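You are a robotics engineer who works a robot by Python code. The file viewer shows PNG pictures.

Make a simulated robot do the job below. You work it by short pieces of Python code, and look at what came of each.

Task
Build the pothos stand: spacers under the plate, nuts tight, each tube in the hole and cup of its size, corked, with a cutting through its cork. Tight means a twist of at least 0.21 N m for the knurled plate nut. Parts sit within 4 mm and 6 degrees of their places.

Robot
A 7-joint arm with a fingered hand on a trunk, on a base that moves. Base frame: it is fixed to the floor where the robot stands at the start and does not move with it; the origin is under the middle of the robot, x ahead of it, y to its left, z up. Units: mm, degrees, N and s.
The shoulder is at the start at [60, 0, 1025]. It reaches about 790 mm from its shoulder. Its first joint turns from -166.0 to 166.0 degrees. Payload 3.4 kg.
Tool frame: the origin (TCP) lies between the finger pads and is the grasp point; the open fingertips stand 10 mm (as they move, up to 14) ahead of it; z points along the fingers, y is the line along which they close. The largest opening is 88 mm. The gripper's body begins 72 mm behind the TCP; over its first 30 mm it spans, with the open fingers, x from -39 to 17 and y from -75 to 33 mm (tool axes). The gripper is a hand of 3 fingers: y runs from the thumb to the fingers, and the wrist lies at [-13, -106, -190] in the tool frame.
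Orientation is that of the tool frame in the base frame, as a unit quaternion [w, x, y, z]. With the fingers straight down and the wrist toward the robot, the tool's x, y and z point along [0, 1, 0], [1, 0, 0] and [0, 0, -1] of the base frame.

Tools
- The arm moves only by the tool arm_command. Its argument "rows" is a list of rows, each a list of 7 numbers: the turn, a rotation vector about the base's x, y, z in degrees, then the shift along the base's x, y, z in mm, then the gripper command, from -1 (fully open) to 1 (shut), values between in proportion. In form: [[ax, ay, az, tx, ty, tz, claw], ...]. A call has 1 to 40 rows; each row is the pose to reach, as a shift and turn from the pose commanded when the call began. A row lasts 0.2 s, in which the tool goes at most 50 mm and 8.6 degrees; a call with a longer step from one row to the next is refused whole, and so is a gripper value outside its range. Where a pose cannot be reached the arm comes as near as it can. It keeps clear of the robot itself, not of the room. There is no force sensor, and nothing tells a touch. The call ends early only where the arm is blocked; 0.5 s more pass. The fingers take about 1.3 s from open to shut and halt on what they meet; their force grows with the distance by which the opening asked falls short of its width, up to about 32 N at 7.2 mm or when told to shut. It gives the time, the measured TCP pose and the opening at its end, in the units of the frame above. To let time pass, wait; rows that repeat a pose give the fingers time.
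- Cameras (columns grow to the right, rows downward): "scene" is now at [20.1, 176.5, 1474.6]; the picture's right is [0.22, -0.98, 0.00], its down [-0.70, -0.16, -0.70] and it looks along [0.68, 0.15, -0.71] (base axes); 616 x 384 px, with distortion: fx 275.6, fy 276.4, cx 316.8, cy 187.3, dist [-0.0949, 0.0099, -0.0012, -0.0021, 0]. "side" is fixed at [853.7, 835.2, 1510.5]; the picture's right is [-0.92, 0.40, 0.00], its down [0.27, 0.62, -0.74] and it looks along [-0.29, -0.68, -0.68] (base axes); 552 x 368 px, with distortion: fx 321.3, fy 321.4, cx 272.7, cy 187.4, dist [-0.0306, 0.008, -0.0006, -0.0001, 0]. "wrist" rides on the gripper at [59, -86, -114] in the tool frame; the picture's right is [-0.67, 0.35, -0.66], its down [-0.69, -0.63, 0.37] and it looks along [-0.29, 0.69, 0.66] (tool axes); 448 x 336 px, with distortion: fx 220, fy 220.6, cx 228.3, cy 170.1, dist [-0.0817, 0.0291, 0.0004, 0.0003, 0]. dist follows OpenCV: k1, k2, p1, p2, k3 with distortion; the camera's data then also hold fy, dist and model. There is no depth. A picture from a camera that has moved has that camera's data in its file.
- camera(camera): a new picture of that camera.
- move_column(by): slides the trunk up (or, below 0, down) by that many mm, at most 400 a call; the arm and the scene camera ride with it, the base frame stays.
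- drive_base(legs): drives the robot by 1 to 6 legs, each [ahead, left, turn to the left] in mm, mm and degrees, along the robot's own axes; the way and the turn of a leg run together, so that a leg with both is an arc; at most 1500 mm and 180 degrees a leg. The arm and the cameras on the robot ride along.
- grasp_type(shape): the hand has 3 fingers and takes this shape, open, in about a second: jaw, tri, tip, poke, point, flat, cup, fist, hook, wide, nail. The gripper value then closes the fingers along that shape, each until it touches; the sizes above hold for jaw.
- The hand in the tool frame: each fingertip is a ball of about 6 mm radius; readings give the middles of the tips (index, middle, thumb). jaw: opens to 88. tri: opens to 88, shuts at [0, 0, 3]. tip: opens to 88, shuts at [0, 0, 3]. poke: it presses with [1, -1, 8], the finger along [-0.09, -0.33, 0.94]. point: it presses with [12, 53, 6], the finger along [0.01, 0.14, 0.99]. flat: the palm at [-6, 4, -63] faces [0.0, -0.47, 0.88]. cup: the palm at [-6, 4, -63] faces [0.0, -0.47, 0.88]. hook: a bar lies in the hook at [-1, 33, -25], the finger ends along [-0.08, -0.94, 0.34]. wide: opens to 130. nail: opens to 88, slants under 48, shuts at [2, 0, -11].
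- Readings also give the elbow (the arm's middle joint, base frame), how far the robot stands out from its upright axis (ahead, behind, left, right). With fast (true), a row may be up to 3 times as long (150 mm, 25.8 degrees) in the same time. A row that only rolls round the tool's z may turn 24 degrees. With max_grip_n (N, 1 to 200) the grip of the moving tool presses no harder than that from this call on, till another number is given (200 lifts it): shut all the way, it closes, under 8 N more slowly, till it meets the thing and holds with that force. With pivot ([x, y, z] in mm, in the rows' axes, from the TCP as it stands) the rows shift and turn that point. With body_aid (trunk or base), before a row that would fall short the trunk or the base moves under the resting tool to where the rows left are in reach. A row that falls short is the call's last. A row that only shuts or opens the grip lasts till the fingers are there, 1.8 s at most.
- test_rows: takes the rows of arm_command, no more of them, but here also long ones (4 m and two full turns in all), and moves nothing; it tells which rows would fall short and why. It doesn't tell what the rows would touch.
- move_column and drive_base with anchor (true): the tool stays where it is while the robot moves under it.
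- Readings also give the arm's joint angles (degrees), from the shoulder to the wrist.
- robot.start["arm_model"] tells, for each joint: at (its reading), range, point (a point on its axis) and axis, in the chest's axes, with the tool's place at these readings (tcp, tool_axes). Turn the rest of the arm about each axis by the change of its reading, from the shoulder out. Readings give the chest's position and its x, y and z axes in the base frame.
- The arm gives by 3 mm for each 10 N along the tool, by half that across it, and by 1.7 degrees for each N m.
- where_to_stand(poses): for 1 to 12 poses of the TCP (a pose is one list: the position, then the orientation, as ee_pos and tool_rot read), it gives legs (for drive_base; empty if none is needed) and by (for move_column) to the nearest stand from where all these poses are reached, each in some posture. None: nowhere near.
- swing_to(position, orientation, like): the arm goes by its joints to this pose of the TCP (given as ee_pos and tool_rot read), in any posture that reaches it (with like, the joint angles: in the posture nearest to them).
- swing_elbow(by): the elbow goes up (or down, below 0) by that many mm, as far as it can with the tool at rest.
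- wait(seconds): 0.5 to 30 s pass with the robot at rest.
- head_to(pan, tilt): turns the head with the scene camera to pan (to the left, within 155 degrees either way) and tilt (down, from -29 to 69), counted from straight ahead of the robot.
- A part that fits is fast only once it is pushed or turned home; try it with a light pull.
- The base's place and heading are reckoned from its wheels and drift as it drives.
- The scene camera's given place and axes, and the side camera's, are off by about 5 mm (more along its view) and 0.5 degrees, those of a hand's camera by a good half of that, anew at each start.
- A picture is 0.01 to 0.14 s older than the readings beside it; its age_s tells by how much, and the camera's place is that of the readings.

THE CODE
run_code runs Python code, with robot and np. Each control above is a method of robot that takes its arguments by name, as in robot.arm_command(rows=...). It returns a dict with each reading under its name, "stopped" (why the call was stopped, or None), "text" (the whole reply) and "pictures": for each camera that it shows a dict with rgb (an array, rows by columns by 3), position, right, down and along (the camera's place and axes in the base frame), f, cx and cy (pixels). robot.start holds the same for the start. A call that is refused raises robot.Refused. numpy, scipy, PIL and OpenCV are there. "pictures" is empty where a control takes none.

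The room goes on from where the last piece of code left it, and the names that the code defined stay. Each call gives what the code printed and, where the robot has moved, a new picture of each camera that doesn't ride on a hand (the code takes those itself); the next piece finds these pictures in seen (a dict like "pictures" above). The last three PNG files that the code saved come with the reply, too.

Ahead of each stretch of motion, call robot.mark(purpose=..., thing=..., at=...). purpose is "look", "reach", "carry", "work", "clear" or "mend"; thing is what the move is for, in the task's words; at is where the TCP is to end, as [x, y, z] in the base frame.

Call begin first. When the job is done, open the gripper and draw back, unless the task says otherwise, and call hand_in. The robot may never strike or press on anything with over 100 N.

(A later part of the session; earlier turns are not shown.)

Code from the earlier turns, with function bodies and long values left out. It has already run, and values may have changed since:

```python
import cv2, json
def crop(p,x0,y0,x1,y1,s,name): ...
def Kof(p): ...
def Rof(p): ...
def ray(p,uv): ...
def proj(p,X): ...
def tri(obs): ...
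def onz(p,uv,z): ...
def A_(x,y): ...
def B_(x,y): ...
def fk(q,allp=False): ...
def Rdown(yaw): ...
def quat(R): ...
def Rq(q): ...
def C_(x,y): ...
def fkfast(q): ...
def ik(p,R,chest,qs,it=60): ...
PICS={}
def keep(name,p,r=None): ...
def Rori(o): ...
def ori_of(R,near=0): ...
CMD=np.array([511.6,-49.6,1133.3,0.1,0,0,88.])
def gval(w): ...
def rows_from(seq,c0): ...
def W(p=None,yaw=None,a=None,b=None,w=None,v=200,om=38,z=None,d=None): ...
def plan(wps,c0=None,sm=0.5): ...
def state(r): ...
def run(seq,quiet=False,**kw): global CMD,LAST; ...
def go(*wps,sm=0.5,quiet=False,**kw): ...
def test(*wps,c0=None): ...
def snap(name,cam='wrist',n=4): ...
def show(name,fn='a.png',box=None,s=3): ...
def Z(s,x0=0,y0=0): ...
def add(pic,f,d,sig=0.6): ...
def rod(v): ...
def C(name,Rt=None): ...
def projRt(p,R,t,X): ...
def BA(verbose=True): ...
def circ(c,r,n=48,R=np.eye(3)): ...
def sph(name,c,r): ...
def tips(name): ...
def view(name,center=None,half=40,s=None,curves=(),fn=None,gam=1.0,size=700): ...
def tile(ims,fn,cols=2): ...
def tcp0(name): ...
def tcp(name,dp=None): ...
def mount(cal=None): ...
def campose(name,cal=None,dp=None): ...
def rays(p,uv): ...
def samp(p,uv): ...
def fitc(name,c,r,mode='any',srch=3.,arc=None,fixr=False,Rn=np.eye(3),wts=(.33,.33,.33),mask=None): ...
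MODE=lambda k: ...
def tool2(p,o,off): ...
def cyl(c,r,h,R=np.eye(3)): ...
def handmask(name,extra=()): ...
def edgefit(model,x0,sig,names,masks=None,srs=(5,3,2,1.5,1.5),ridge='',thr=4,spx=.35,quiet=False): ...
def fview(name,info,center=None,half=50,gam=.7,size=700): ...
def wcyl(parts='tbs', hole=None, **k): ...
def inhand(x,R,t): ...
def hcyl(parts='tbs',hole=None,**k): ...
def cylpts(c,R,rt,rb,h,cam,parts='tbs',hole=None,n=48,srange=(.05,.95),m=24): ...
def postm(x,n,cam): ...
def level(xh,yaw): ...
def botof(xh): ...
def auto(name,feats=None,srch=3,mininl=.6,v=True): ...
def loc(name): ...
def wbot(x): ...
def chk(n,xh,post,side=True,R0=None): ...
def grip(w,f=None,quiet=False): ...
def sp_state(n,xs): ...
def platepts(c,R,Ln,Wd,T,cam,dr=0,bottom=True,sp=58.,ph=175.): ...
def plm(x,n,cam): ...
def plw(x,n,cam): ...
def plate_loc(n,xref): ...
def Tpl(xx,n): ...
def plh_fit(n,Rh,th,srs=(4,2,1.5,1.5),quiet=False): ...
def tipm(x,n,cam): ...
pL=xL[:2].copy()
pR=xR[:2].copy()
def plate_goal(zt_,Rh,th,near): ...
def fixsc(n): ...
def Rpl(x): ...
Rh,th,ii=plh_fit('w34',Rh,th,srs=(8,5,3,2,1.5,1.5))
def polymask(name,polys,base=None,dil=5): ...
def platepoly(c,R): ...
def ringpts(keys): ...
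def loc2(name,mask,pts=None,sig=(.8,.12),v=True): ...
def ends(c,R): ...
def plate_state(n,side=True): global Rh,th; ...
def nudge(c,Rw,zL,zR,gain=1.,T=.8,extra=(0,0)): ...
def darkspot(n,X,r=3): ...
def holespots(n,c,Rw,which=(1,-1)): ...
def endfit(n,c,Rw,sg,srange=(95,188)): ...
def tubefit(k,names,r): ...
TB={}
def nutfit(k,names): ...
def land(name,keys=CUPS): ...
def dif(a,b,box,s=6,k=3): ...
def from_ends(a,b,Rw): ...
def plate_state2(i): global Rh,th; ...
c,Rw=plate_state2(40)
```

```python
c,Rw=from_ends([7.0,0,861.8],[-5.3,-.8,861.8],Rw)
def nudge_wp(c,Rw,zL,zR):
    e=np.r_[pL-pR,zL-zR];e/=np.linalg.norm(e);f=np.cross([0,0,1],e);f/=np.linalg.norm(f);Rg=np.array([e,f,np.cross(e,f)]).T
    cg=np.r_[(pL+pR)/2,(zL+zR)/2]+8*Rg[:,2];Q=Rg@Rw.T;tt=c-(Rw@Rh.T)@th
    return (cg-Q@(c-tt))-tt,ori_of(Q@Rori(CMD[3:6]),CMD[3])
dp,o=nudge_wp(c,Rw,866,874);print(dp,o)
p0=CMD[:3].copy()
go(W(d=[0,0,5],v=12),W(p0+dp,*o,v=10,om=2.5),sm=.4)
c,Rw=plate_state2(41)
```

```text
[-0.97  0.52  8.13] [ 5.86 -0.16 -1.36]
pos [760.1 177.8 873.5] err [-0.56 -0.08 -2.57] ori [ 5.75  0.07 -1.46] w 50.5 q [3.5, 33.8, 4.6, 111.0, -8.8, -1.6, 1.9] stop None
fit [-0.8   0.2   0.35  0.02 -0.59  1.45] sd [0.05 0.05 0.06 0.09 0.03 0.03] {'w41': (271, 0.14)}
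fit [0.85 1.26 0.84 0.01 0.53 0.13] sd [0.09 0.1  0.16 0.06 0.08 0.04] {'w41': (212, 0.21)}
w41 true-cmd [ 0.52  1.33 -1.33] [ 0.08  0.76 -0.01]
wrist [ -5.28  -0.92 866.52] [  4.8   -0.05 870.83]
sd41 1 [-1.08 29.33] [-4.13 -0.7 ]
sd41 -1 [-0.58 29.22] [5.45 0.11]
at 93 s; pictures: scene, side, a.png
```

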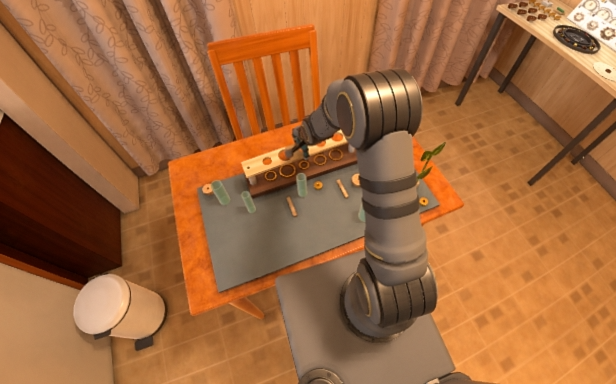

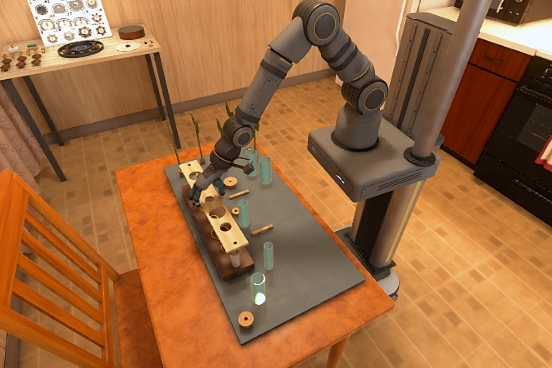

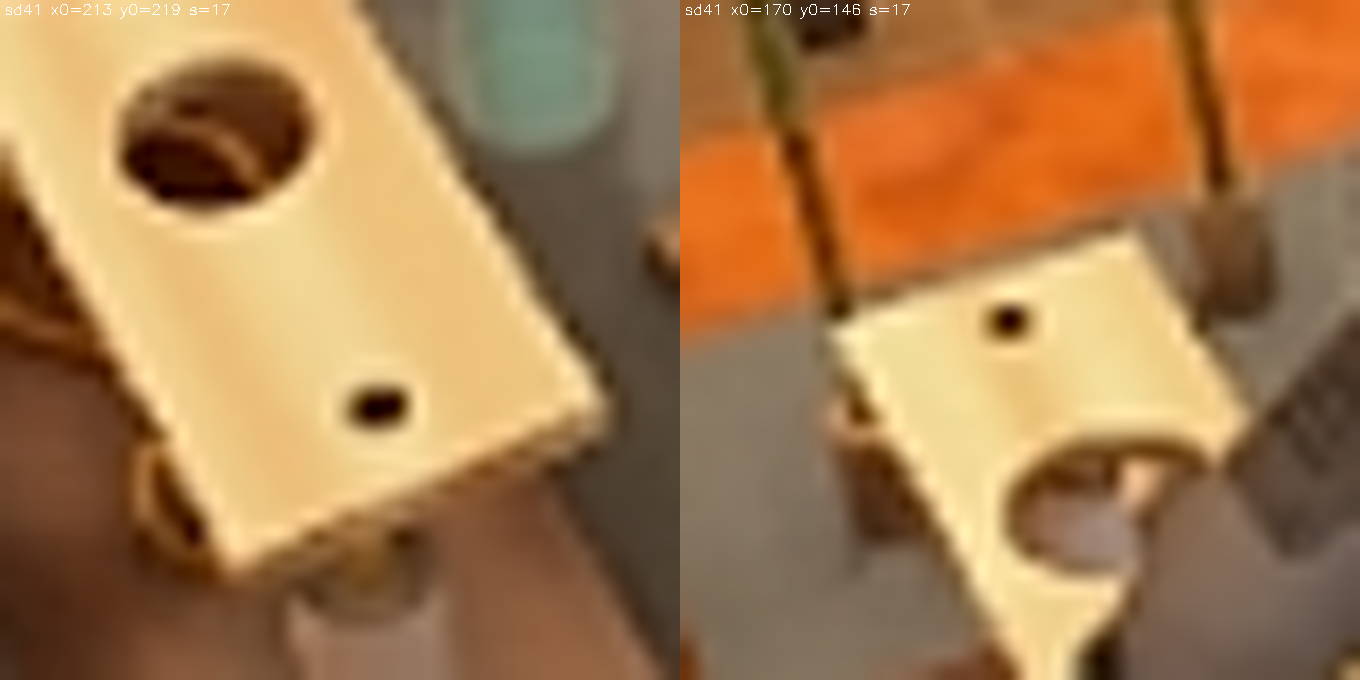

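```python
c,Rw=from_ends([-4.3,-.7,866.5],[5.2,0.05,870.8],Rw)
dp,o=nudge_wp(c,Rw,865,872);print(dp,o)
go(W(CMD[:3]+dp,*o,v=10,om=2.5),sm=.4)
c,Rw=plate_state2(42)
```

```text
[-0.4   0.38 -0.18] [ 4.31 -0.73 -1.81]
pos [760.2 180.7 874. ] err [-0.06  2.43 -1.89] ori [ 4.31 -0.9  -1.82] w 50.5 q [-1.0, 33.2, 0.4, 112.0, -6.8, -3.2, 3.0] stop None
fit [ 0.54 -0.12 -0.14 -0.19  1.06 -0.58] sd [0.04 0.05 0.05 0.09 0.03 0.03] {'w42': (273, 0.13)}
fit [ 0.34  0.34  1.07 -0.12  0.62  0.2 ] sd [0.09 0.1  0.17 0.06 0.08 0.04] {'w42': (209, 0.25)}
w42 true-cmd [ 0.79  2.32 -0.31] [ 0.3   0.42 -0.1 ]
wrist [  0.35   1.17 862.68] [ -1.33   1.25 876.66]
sd42 1 [-1.02 29.26] [1.26 1.56]
sd42 -1 [-0.06 29.32] [-1.37  1.57]
at 94 s; pictures: scene, side, a.png
```

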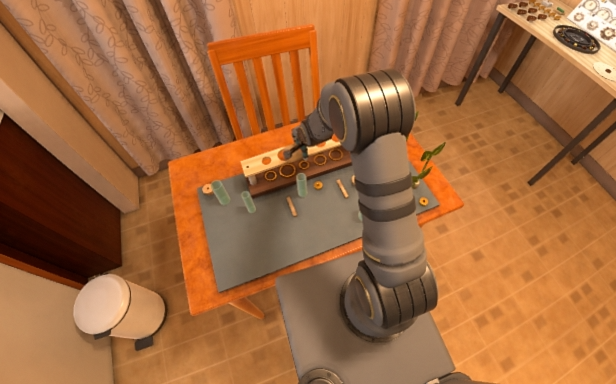

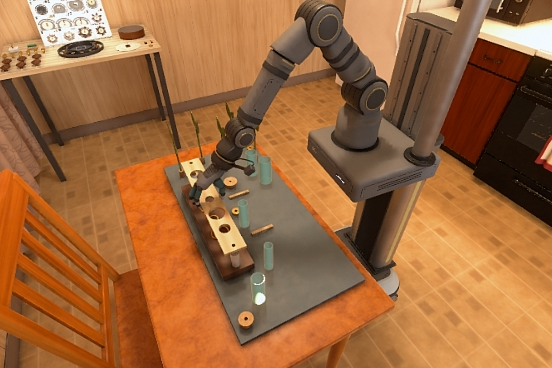

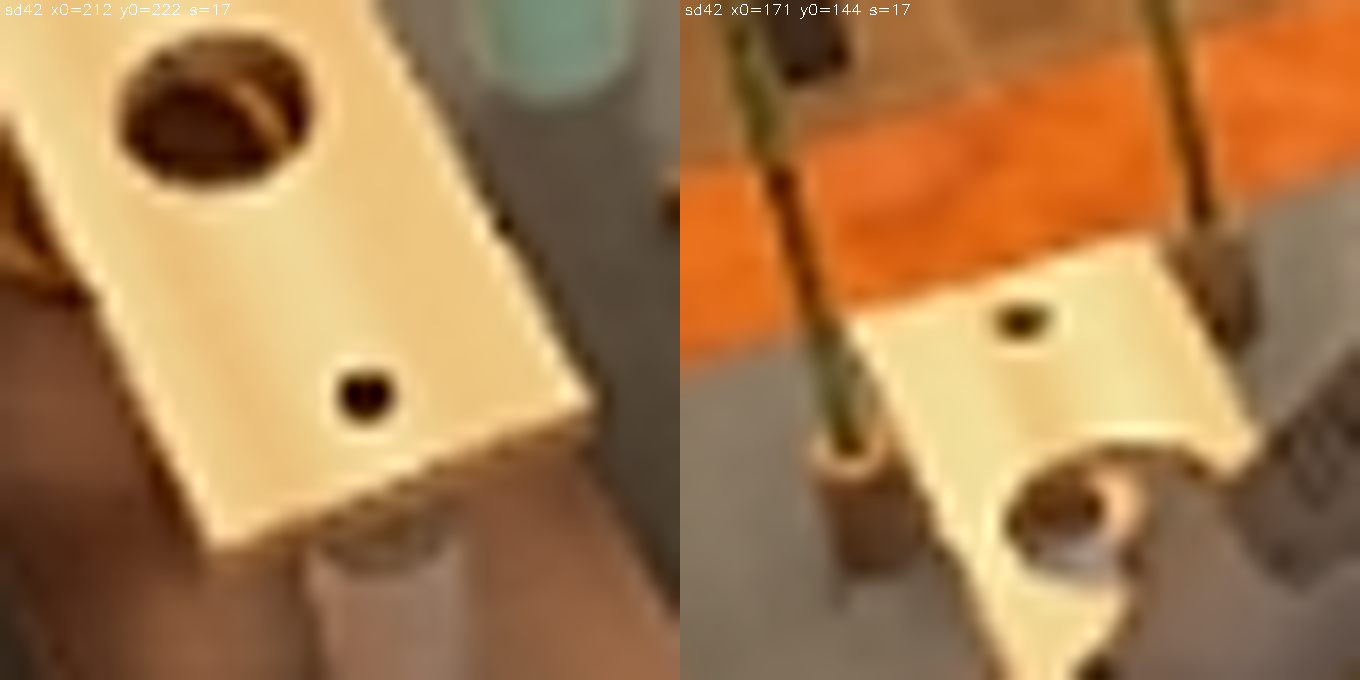

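```python
go(W(d=[-.8,-1.35,0],v=4),W(d=[0,0,-5.5],v=7),sm=.2)
c,Rw=plate_state2(43)
```

```text
pos [760.2 177.8 868.8] err [ 0.74  0.88 -1.59] ori [ 4.47 -0.9  -1.82] w 50.5 q [-0.4, 34.1, 0.7, 112.1, -7.1, -4.1, 2.8] stop None
fit [ 0.1  -0.02  0.03  0.07 -0.94 -0.09] sd [0.04 0.05 0.05 0.09 0.03 0.03] {'w43': (273, 0.13)}
fit [-0.16  0.25 -0.38 -0.09 -0.05 -0.24] sd [0.09 0.1  0.16 0.06 0.07 0.04] {'w43': (190, 0.19)}
w43 true-cmd [ 0.7   0.79 -1.61] [-0.01 -0.15 -0.1 ]
wrist [  0.66  -1.31 858.74] [ -3.44  -1.58 866.93]
sd43 1 [ 0.07 29.42] [ 0.43 -1.14]
sd43 -1 [-1.22 29.47] [-2.38 -1.32]
at 96 s; pictures: scene, side, a.png
```

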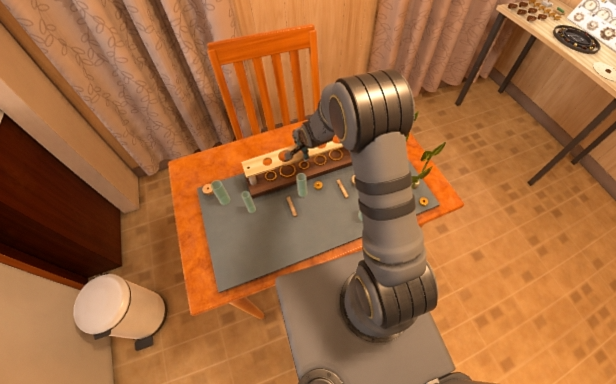

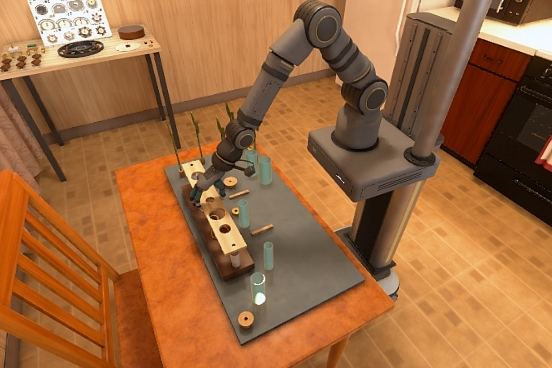

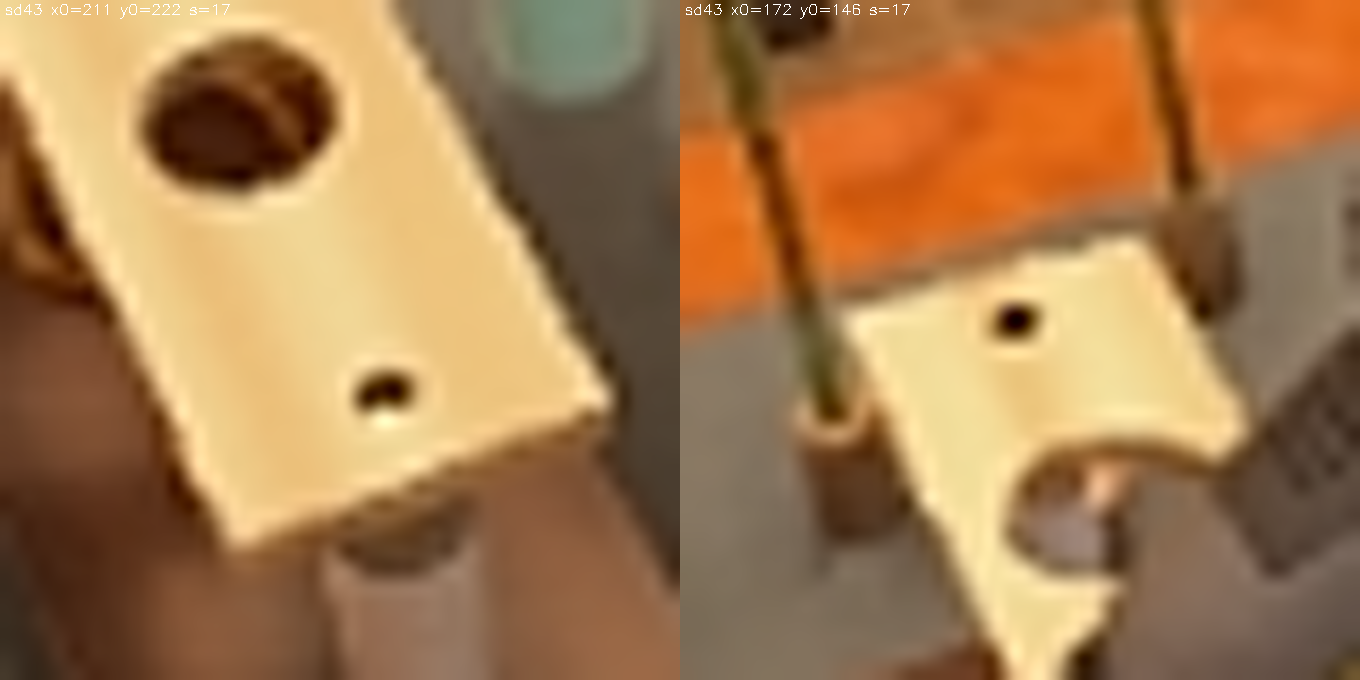

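```python
c,Rw=from_ends([.55,-1.2,858.7],[-2.9,-1.4,866.9],Rw)
dp,o=nudge_wp(c,Rw,855.5,864.5);print(dp,o)
go(W(CMD[:3]+dp,*o,v=5,om=1.5),sm=.3)
c,Rw=plate_state2(44)
```

```text
[ 1.25  1.32 -2.8 ] [ 4.85  0.33 -1.93]
pos [760.3 180.5 866.4] err [-0.41  2.27 -1.18] ori [ 4.78  0.33 -2.01] w 50.5 q [-0.4, 34.9, 1.0, 110.6, -7.3, -2.3, 2.7] stop None
fit [-0.28  0.05 -0.05 -0.05  0.69  0.28] sd [0.04 0.04 0.05 0.09 0.03 0.03] {'w44': (273, 0.13)}
fit [ 1.12  0.76  0.74 -0.08  0.56  0.26] sd [0.09 0.1  0.19 0.06 0.08 0.04] {'w44': (188, 0.31)}
w44 true-cmd [ 0.91  2.33 -0.34] [ 0.25  0.56 -0.1 ]
wrist [ -1.36   0.83 854.75] [  1.42   1.23 867.97]
sd44 1 [-1.01 29.37] [-0.29  1.22]
sd44 -1 [ 0.17 29.34] [1.32 1.52]
at 97 s; pictures: scene, side, a.png
```

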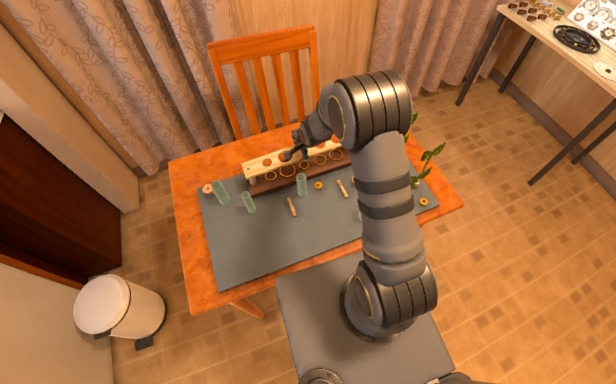

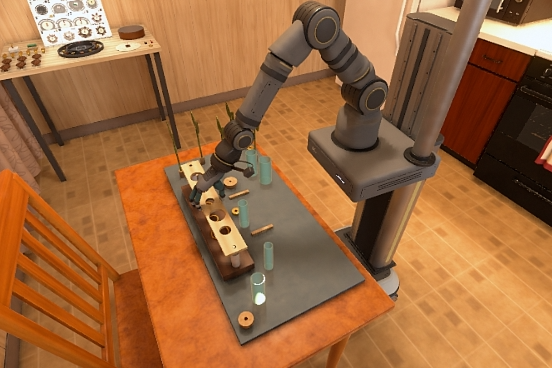

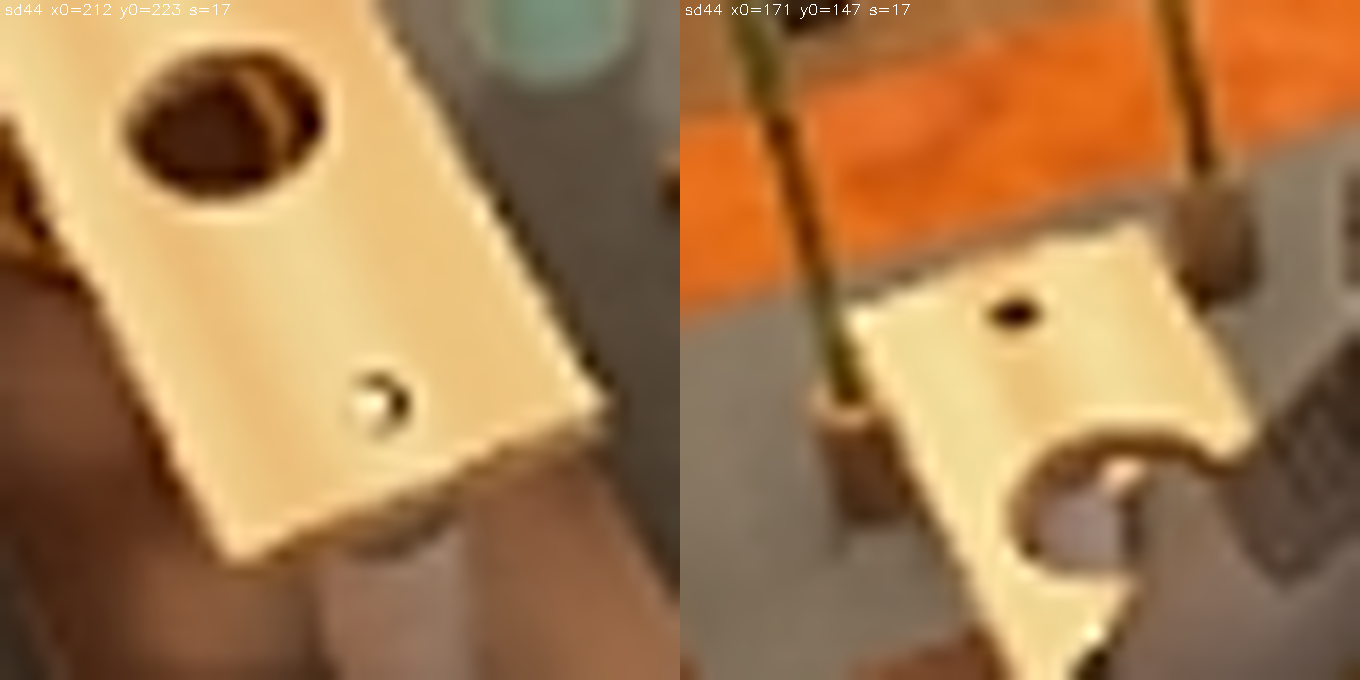

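```python
go(W(d=[-.3,-.6,-2],v=6),W(d=[0,0,-9],b=CMD[5]+.7,v=7),sm=.2)
c,Rw=plate_state2(45)
```

```text
pos [759.7 180.6 855.6] err [-0.71  2.97 -0.98] ori [ 4.78  0.15 -1.53] w 50.5 q [0.3, 36.6, 1.6, 110.6, -7.4, -4.1, 2.7] stop None
fit [-0.14  0.02  0.09  0.03 -1.07 -0.18] sd [0.04 0.04 0.05 0.09 0.03 0.03] {'w45': (270, 0.14)}
fit [ 0.49  0.43  1.29 -0.    0.62  0.21] sd [0.08 0.09 0.18 0.07 0.07 0.04] {'w45': (172, 0.26)}
w45 true-cmd [0.28 3.06 0.56] [ 0.19  0.44 -0.27]
wrist [ -1.51   1.2  849.42] [ -0.26   1.23 852.85]
sd45 1 [-1.19 29.37] [-0.25  1.37]
sd45 -1 [-0.89 29.2 ] [0.7  1.39]
at 100 s; pictures: scene, side, a.png
```

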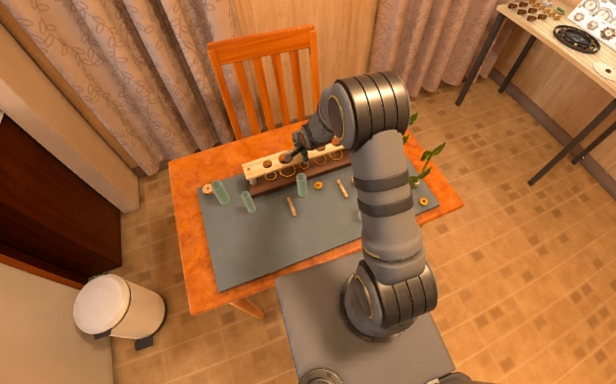

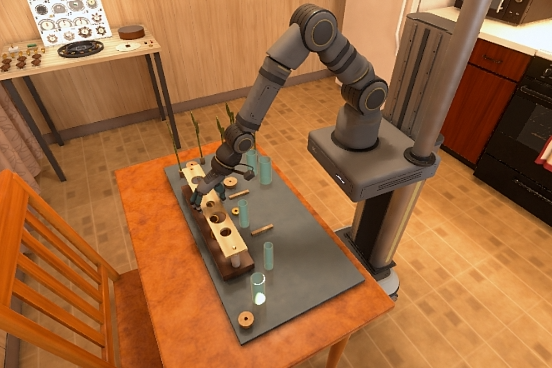

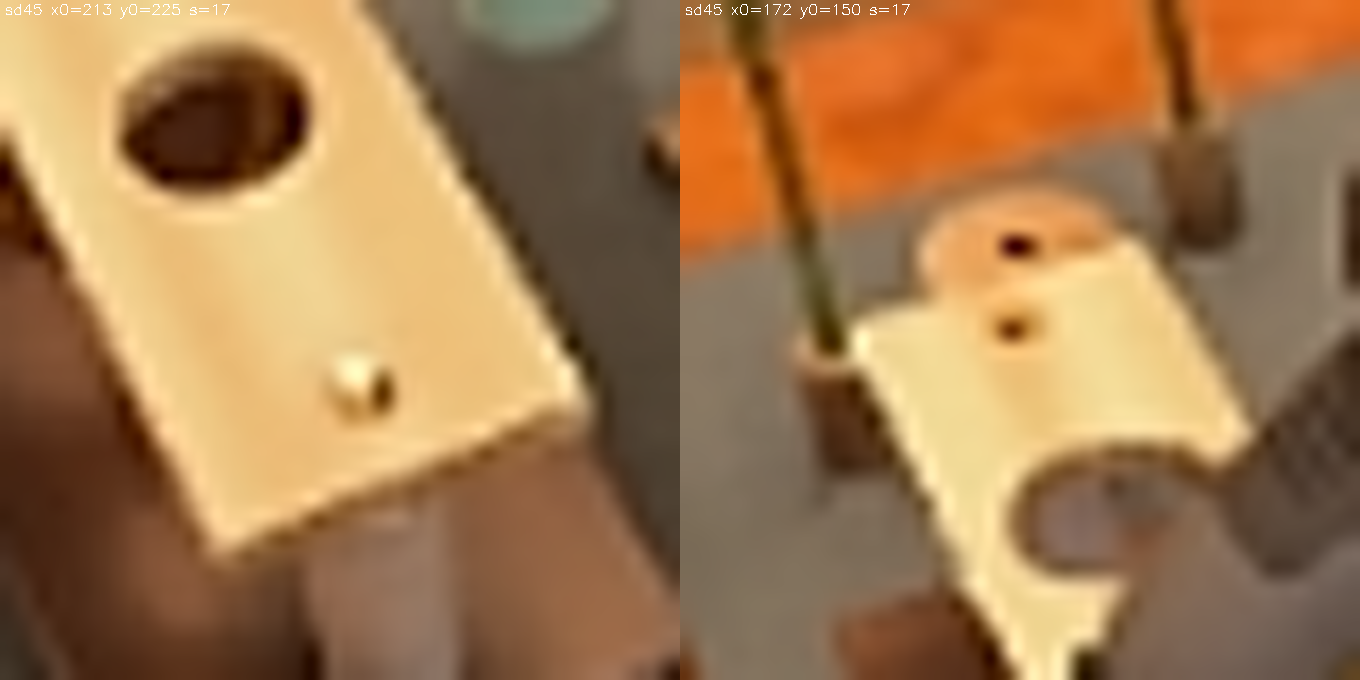

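```python
go(W(d=[0,-.7,-12.8],b=CMD[5]+.5,v=15),sm=.3)
c,Rw=plate_state2(46)
assert max(ends(c,Rw)[0][2],ends(c,Rw)[1][2])<841.5
robot.mark(purpose='clear',thing='plate',at=[760,177,885])
grip(66)
go(W(z=885,a=0,b=0,v=90),sm=.4)
snap('w47');show('w47','b.png')
```

```text
pos [760.5 178.8 842.3] err [ 0.09  1.87 -1.48] ori [ 4.94  0.37 -0.96] w 50.4 q [1.8, 38.7, 2.7, 109.9, -7.9, -5.2, 2.6] stop None
fit [-0.08 -0.01 -1.11 -1.49 -0.12 -0.02] sd [0.04 0.04 0.05 0.09 0.03 0.03] {'w46': (266, 0.12)}
fit [ 0.17  1.    0.91 -0.02  0.65  0.18] sd [0.08 0.1  0.21 0.07 0.07 0.04] {'w46': (129, 0.3)}
w46 true-cmd [0.29 2.3  0.19] [ 0.21  0.68 -0.23]
wrist [ -1.28  -0.22 839.33] [ -0.09  -0.21 838.75]
sd46 1 [-1.2  29.41] [-0.18 -0.15]
sd46 -1 [ 0.07 29.13] [-0.25 -0.23]
grip 66.2 [[4.8, 38.7, 3.7], [-9.8, 38.9, 2.9], [-0.2, -39.6, 2.2]]
pos [761.3 176.3 883. ] err [ 0.89 -0.63 -2.  ] ori [ 4.78 -0.16 -0.01] w 65.2 q [6.6, 32.3, 7.4, 111.3, -9.1, -0.3, 2.4] stop None
at 104 s; pictures: scene, side, a.png, b.png
```

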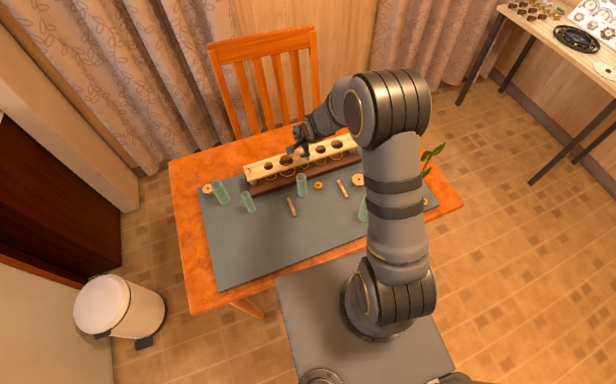

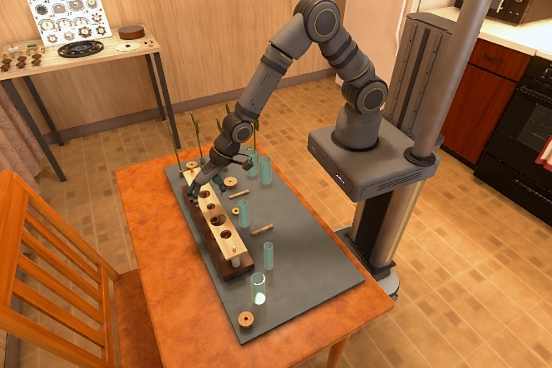

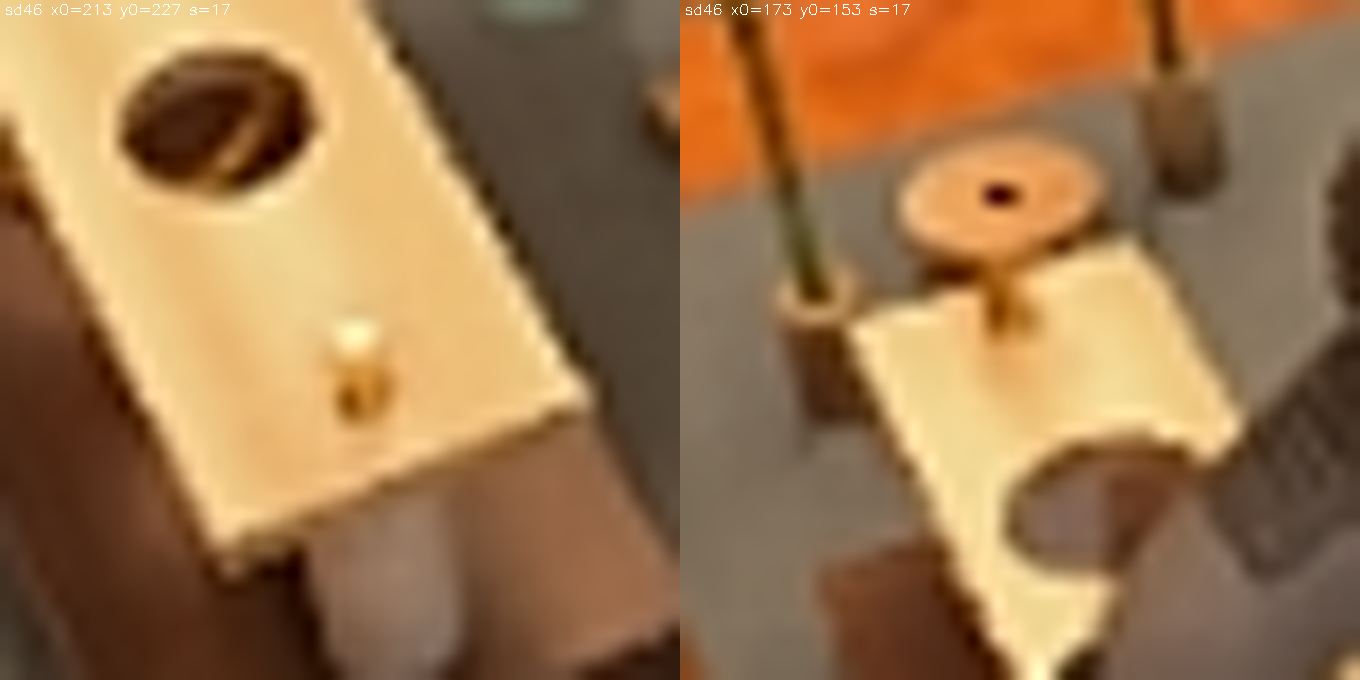

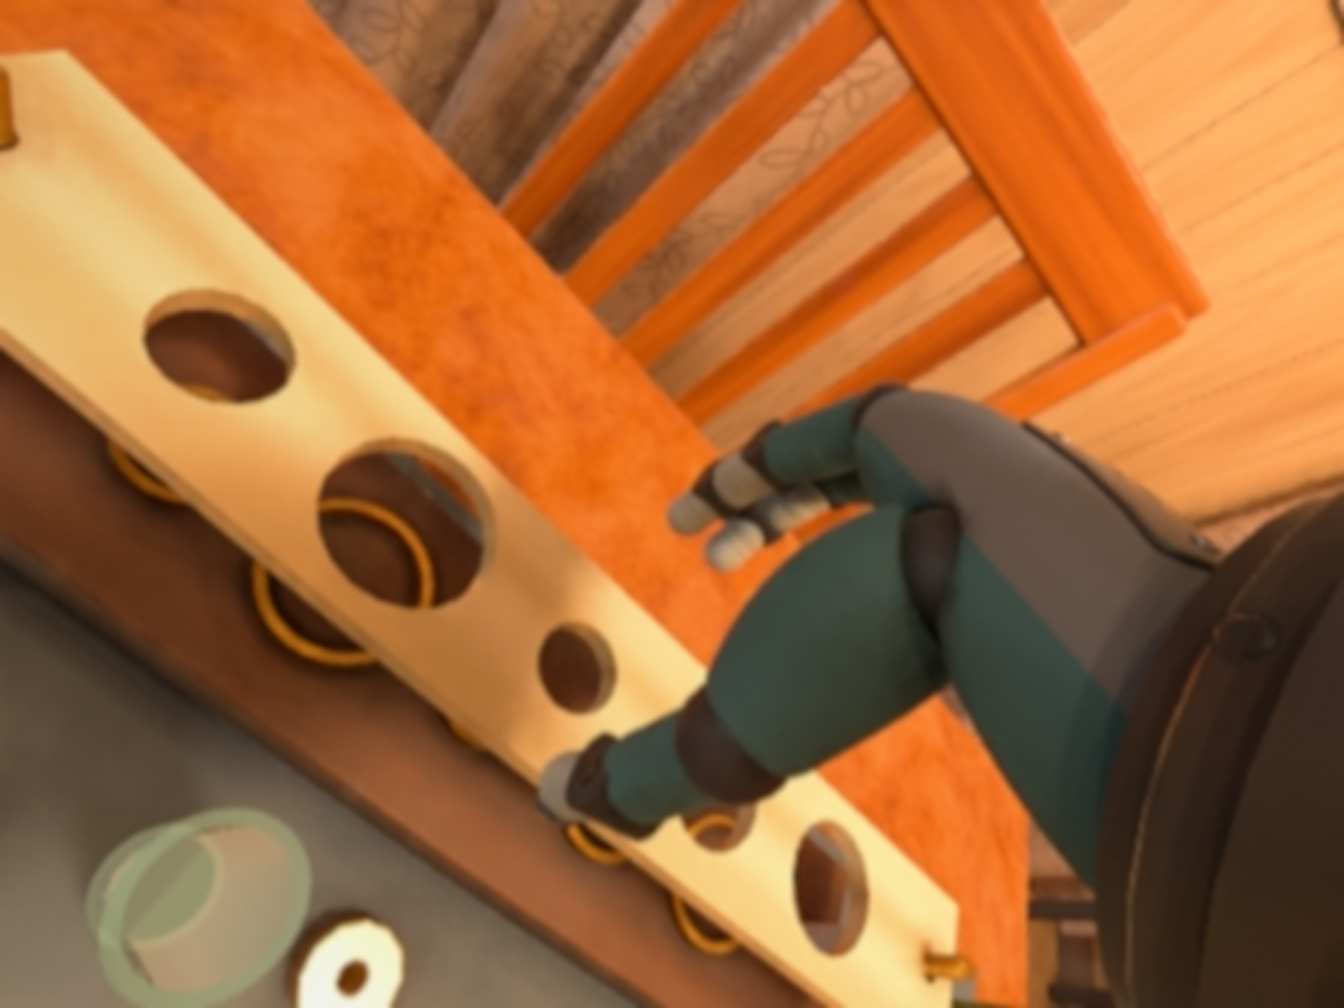

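```python
snap('sd47','side')
def handcaps(w):
    """capsules (a,b,r) in tool frame for opening w"""
    h=w/2+6.5;caps=[]
    for xm,xt,zk in((9.5,5.3,-71),(-13,-9,-73)):
        M=np.array([xm,23,zk]);T=np.array([xt,h,4.]);phi=np.radians(np.interp(w,[0,20,44,66,88],[42,35,25,18,10]))
        D=T+15*np.array([0,np.sin(phi),-np.cos(phi)]);d=D-M;l=np.linalg.norm(d);l1,l2=40,25;l=min(l,l1+l2-.01);a=(l1*l1-l2*l2+l*l)/(2*l);u=d/np.linalg.norm(d)
        P=M+u*a+np.sqrt(l1*l1-a*a)*np.array([0,u[2],-u[1]]);caps+=[(M,P,9.5),(P,D,8),(D,T,6.8)]
    T=np.array([0,-h-.5,3.5]);Mc=np.array([0,np.interp(w,[0,15,44,88],[-22,-25,-30,-34]),-41]);I=np.array([0,np.interp(w,[0,15,44,66,88],[-16,-22,-35,-44,-47]),-11])
    caps+=[(I,T,7),(Mc,I,8.5),(np.array([2,-23,-78]),Mc+[0,2,-8],14),(Mc,Mc,10.5)]
    for x in(-11,7):caps+=[(np.array([x,18,-76]),np.array([x-4,-30,-98]),14)]
    caps+=[(np.array([-13,-58,-126]),np.array([-13,-75,-149]),36),(np.array([-13,-50,-115]),np.array([-13,-45,-108]),26),(np.array([-13,-106,-190]),np.array([-13,-100,-182]),48)]
    caps+=[(np.array([62,-93,-121.]),np.array([62,-93,-121.]),20),(np.array([62,-93,-125.]),np.array([10,-65,-130.]),8)]
    return caps
def drawhand(name,half,size=700,w=None,off=(0,-20,-70)):
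    p=C(name);R,t=tcp(name);w=PICS[name].get('grip_width',87.5) if w is None else w;cv_=[]
    for a,b,r in handcaps(w):
        u=np.vstack([proj(p,sph(name,t+R@q,r)) for q in(a,b)]);hl=cv2.convexHull(u.astype(np.float32))[:,0];cv_.append(np.vstack([hl,hl[:1]]))
    return view(name,t+R@off,half,curves=cv_,gam=.7,size=size)
tile([drawhand('sd17',45),drawhand('sd47',50),drawhand('sd3',58),drawhand('sc1',70)],'a.png')
def drawhandw(name):
    p=C(name);R,t=tcp(name);cv_=[]
    for a,b,r in handcaps(PICS[name]['grip_width'])[:12]:
        u=np.vstack([proj(p,sph(name,t+R@q,r)) for q in(a,b)]);hl=cv2.convexHull(u.astype(np.float32))[:,0];cv_.append(np.vstack([hl,hl[:1]]))
    return view(name,(280,205),115,curves=cv_,gam=.7)
tile([drawhandw(n) for n in('w12','w17','w47','w28')],'b.png')
```

```text
at 104 s; pictures: a.png, b.png
```

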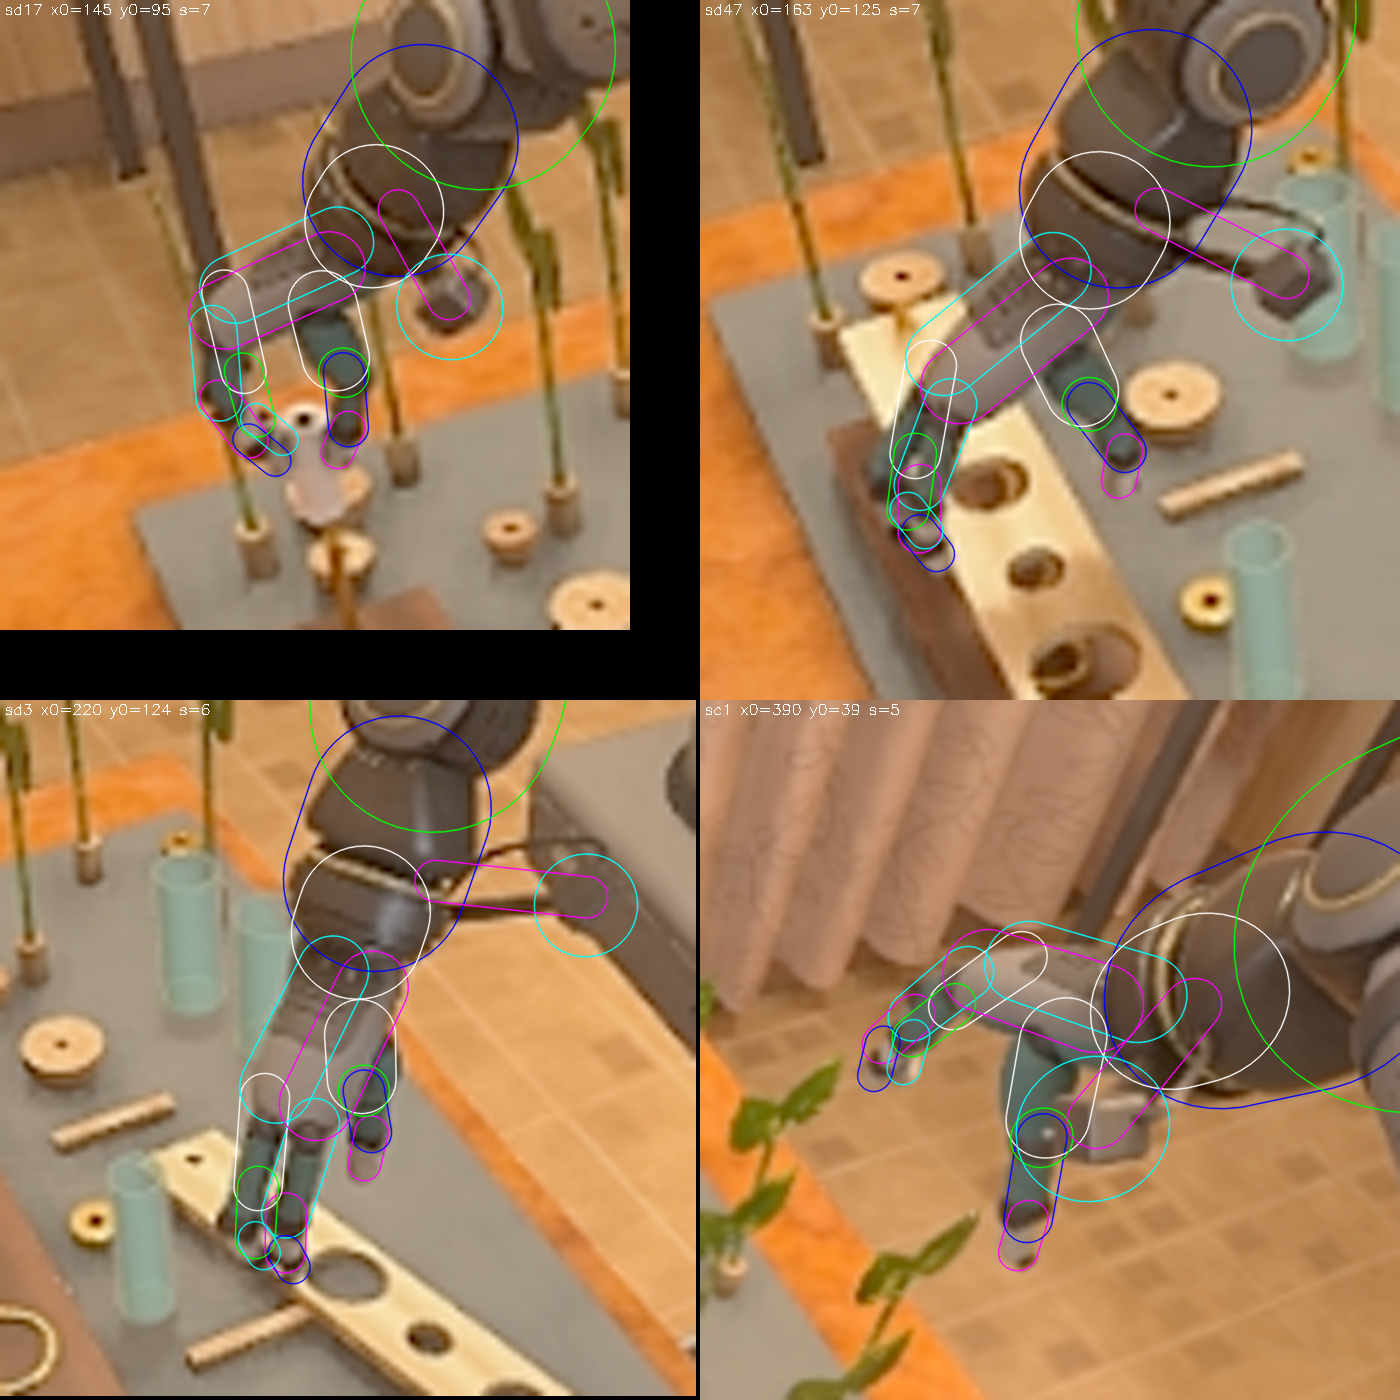

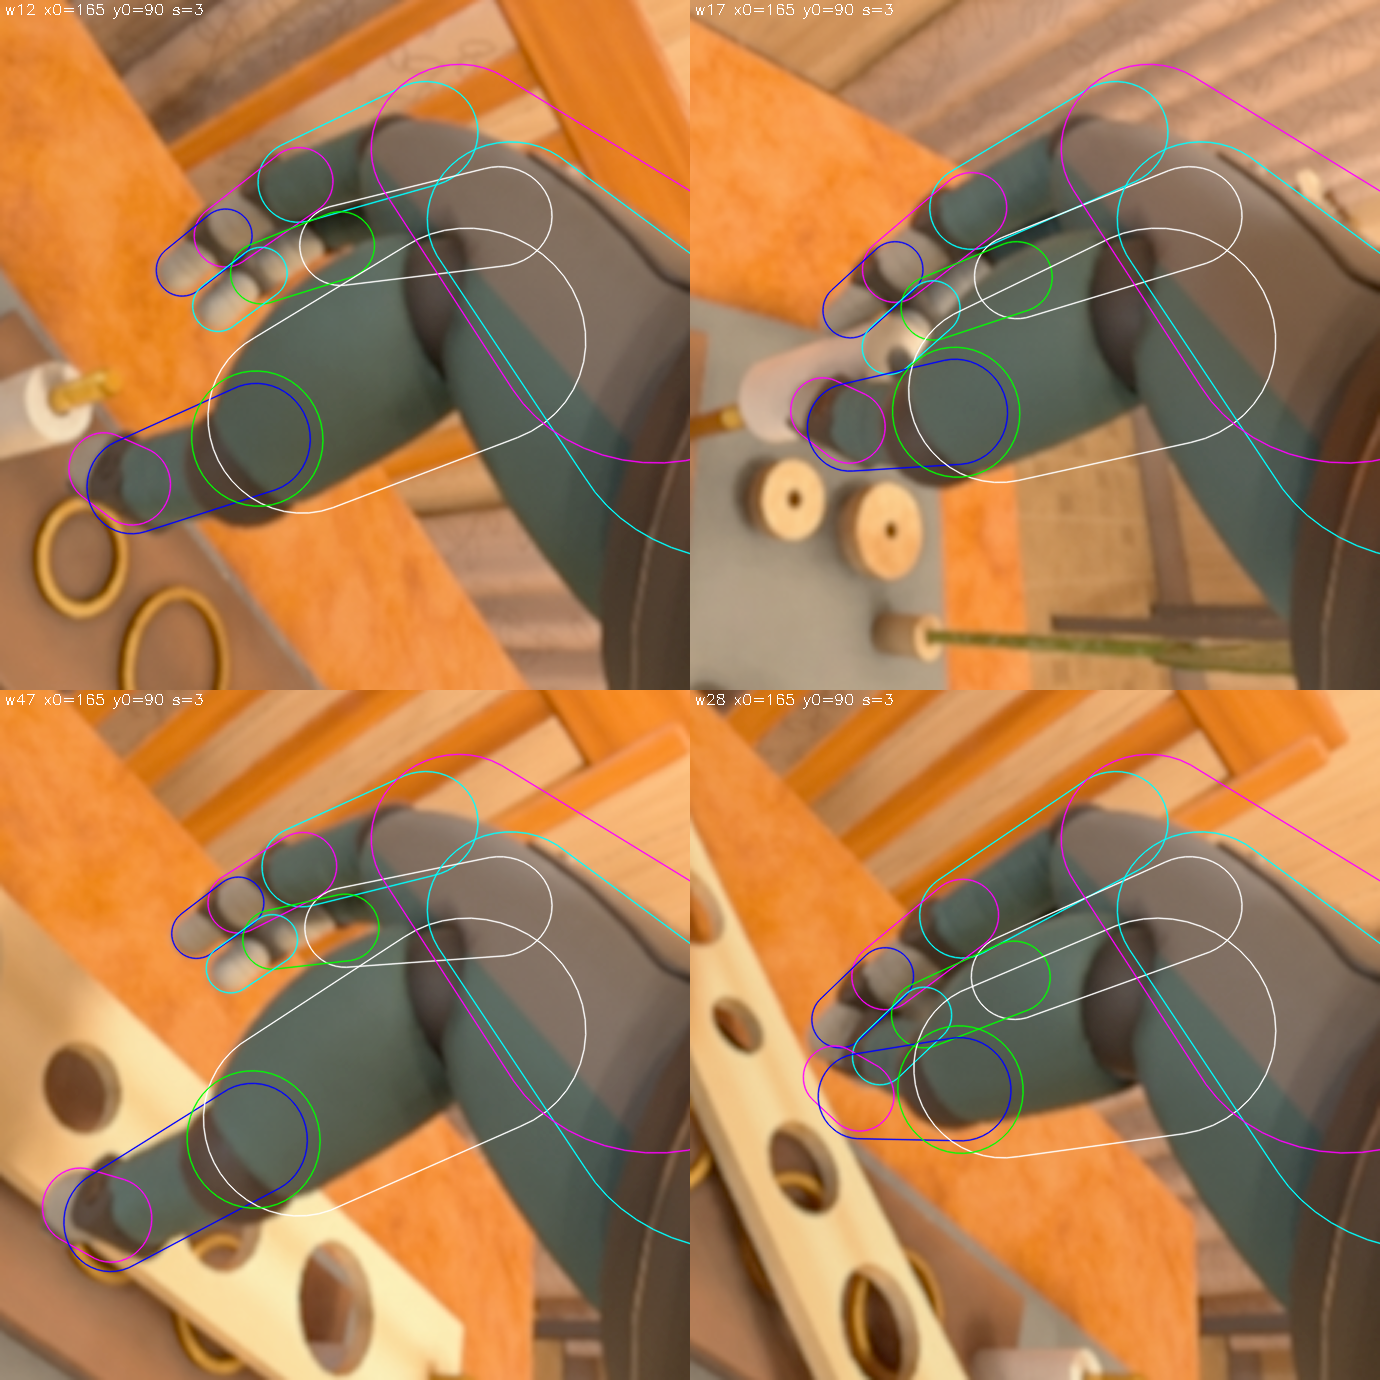

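```python
def handcaps(w):
    h=w/2+6.5;caps=[]
    for xm,xt,zk,l1,l2 in((8,5.3,-69,40,24),(-13,-9,-72,44,28)):
        M=np.array([xm,23,zk]);T=np.array([xt,h,4.]);phi=np.radians(np.interp(w,[0,20,44,66,88],[42,35,25,18,10]))
        D=T+15*np.array([0,np.sin(phi),-np.cos(phi)]);d=D-M;l=np.linalg.norm(d);l=min(l,l1+l2-.01);a=(l1*l1-l2*l2+l*l)/(2*l);u=d/np.linalg.norm(d)
        P=M+u*a+np.sqrt(l1*l1-a*a)*np.array([0,u[2],-u[1]]);caps+=[(M,P,9.5),(P,D,8),(D,T,6.8)]
    T=np.array([0,-h-.5,3.5]);Mc=np.array([0,np.interp(w,[0,15,44,88],[-21,-26,-33,-37]),-38]);I=np.array([0,np.interp(w,[0,15,44,66,88],[-14,-22,-35,-44,-47]),-11])
    caps+=[(I,T,7),(Mc,I,8.5),(np.array([1,-18,-72]),Mc+[0,2,-8],13),(Mc,Mc,10.5)]
    for x in(-11,5):caps+=[(np.array([x,18,-74]),np.array([x-4,-30,-98]),14)]
    caps+=[(np.array([-13,-58,-126]),np.array([-13,-75,-149]),36),(np.array([-13,-50,-115]),np.array([-13,-45,-108]),27),(np.array([-13,-106,-190]),np.array([-13,-100,-182]),48)]
    caps+=[(np.array([62,-93,-121.]),np.array([62,-93,-121.]),20),(np.array([62,-93,-122.]),np.array([10,-62,-122.]),8)]
    return caps
TB['tubeFL']=tubefit('tubeFL',['w7','w11','w12','w13'],17);TB['tubeS']=tubefit('tubeS',['w7','w8','w12','w3','w2'],12)
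TB['tubeL']=tubefit('tubeL',['wr1','wr0','w22','sc1','sd1'],19.5);TB['tubeBig']=tubefit('tubeBig',['wr1','wr0','sc1','sd1'],22)
HO={}
for k,p_,ns in(('c1',(529,-75),['wr0','wr1','w2','sc1','sc0']),('c2',(585,-153),['wr0','w22','sd1','sc0']),('c3',(649,-70),['w2','w16','w22','wr1','sd1','sc1']),('c4',(716,-145),['w16','w17','w22','wr1','sd1']),('c5',(804,-101),['w22','wr1','sd1','sc1'])):
    HO[k],_=edgefit(wcyl(),[*p_,788,0,0,9,0,28],[4,4,3,.01,.01,1,.01,3],ns,srs=(5,3,2,1.5))
def lgrid(k):
    c=HO[k][:3];e=np.array([-.075,.997,0]);o=[np.array([c+e*s+[0,0,z-c[2]] for z in np.linspace(900,970,8)]) for s in(-40,-20,0,20,40)]
    o+=[np.array([c+e*s+[0,0,z-c[2]] for s in np.linspace(-40,40,8)]) for z in(900,920,940,960)];o.append(np.array([c,c+[0,0,112]]));return o
tile([view(n,HO[k][:3]+[0,0,110],h,curves=lgrid(k)) for n,k,h in(('wr0','c1',58),('wr0','c2',58),('w22','c3',50),('sd1','c5',28))],'a.png')
```

```text
fit [725.87 452.86 854.71   0.     0.    17.07   0.    93.  ] sd [0.03 0.02 0.05 0.01 0.01 0.02 0.01 0.19] {'w7': (91, 0.2), 'w11': (84, 0.11), 'w12': (90, 0.07), 'w13': (96, 0.08)}
fit [666.51 375.21 855.22   0.    -0.    11.96  -0.    93.09] sd [0.05 0.03 0.2  0.01 0.01 0.03 0.01 0.4 ] {'w7': (96, 0.11), 'w8': (80, 0.22), 'w12': (91, 0.21), 'w3': (96, 0.32), 'w2': (95, 0.45)}
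fit [566.31 -12.9  855.06   0.     0.    18.76  -0.    93.23] sd [0.14 0.12 0.27 0.01 0.01 0.1  0.01 0.45] {'wr1': (96, 0.27), 'wr0': (90, 0.57), 'w22': (79, 0.29), 'sc1': (93, 0.51), 'sd1': (90, 0.2)}
fit [539.03  43.96 853.4   -0.     0.    22.17   0.    93.27] sd [0.15 0.1  0.43 0.01 0.01 0.08 0.01 0.59] {'wr1': (96, 0.17), 'wr0': (86, 0.4), 'sc1': (96, 0.17), 'sd1': (94, 0.4)}
fit [530.56 -77.69 789.41   0.    -0.     9.3    0.    29.19] sd [0.25 0.16 0.54 0.01 0.01 0.13 0.01 0.79] {'wr0': (109, 0.23), 'wr1': (117, 0.22), 'sc1': (113, 0.13), 'sc0': (112, 0.15)}
fit [ 586.65 -154.07  788.32   -0.      0.      8.69   -0.     28.34] sd [0.2  0.21 0.36 0.01 0.01 0.15 0.01 0.61] {'wr0': (117, 0.2), 'w22': (120, 0.14), 'sd1': (119, 0.12), 'sc0': (116, 0.2)}
fit [650.06 -68.95 789.38  -0.     0.     8.91  -0.    29.93] sd [0.09 0.19 0.26 0.01 0.01 0.08 0.01 0.38] {'w2': (113, 0.21), 'w16': (118, 0.2), 'w22': (119, 0.21), 'wr1': (114, 0.29), 'sd1': (116, 0.12), 'sc1': (116, 0.25)}
fit [ 716.25 -143.93  789.24   -0.     -0.      8.97   -0.     29.23] sd [0.08 0.31 0.31 0.01 0.01 0.08 0.01 0.33] {'w16': (119, 0.2), 'w17': (113, 0.14), 'w22': (115, 0.21), 'wr1': (117, 0.21), 'sd1': (118, 0.12)}
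fit [802.3  -96.98 789.42   0.     0.     9.18   0.    29.18] sd [0.18 0.32 0.37 0.01 0.01 0.14 0.01 0.58] {'w22': (116, 0.23), 'wr1': (116, 0.22), 'sd1': (119, 0.22), 'sc1': (114, 0.24)}
at 104 s; pictures: a.png
```

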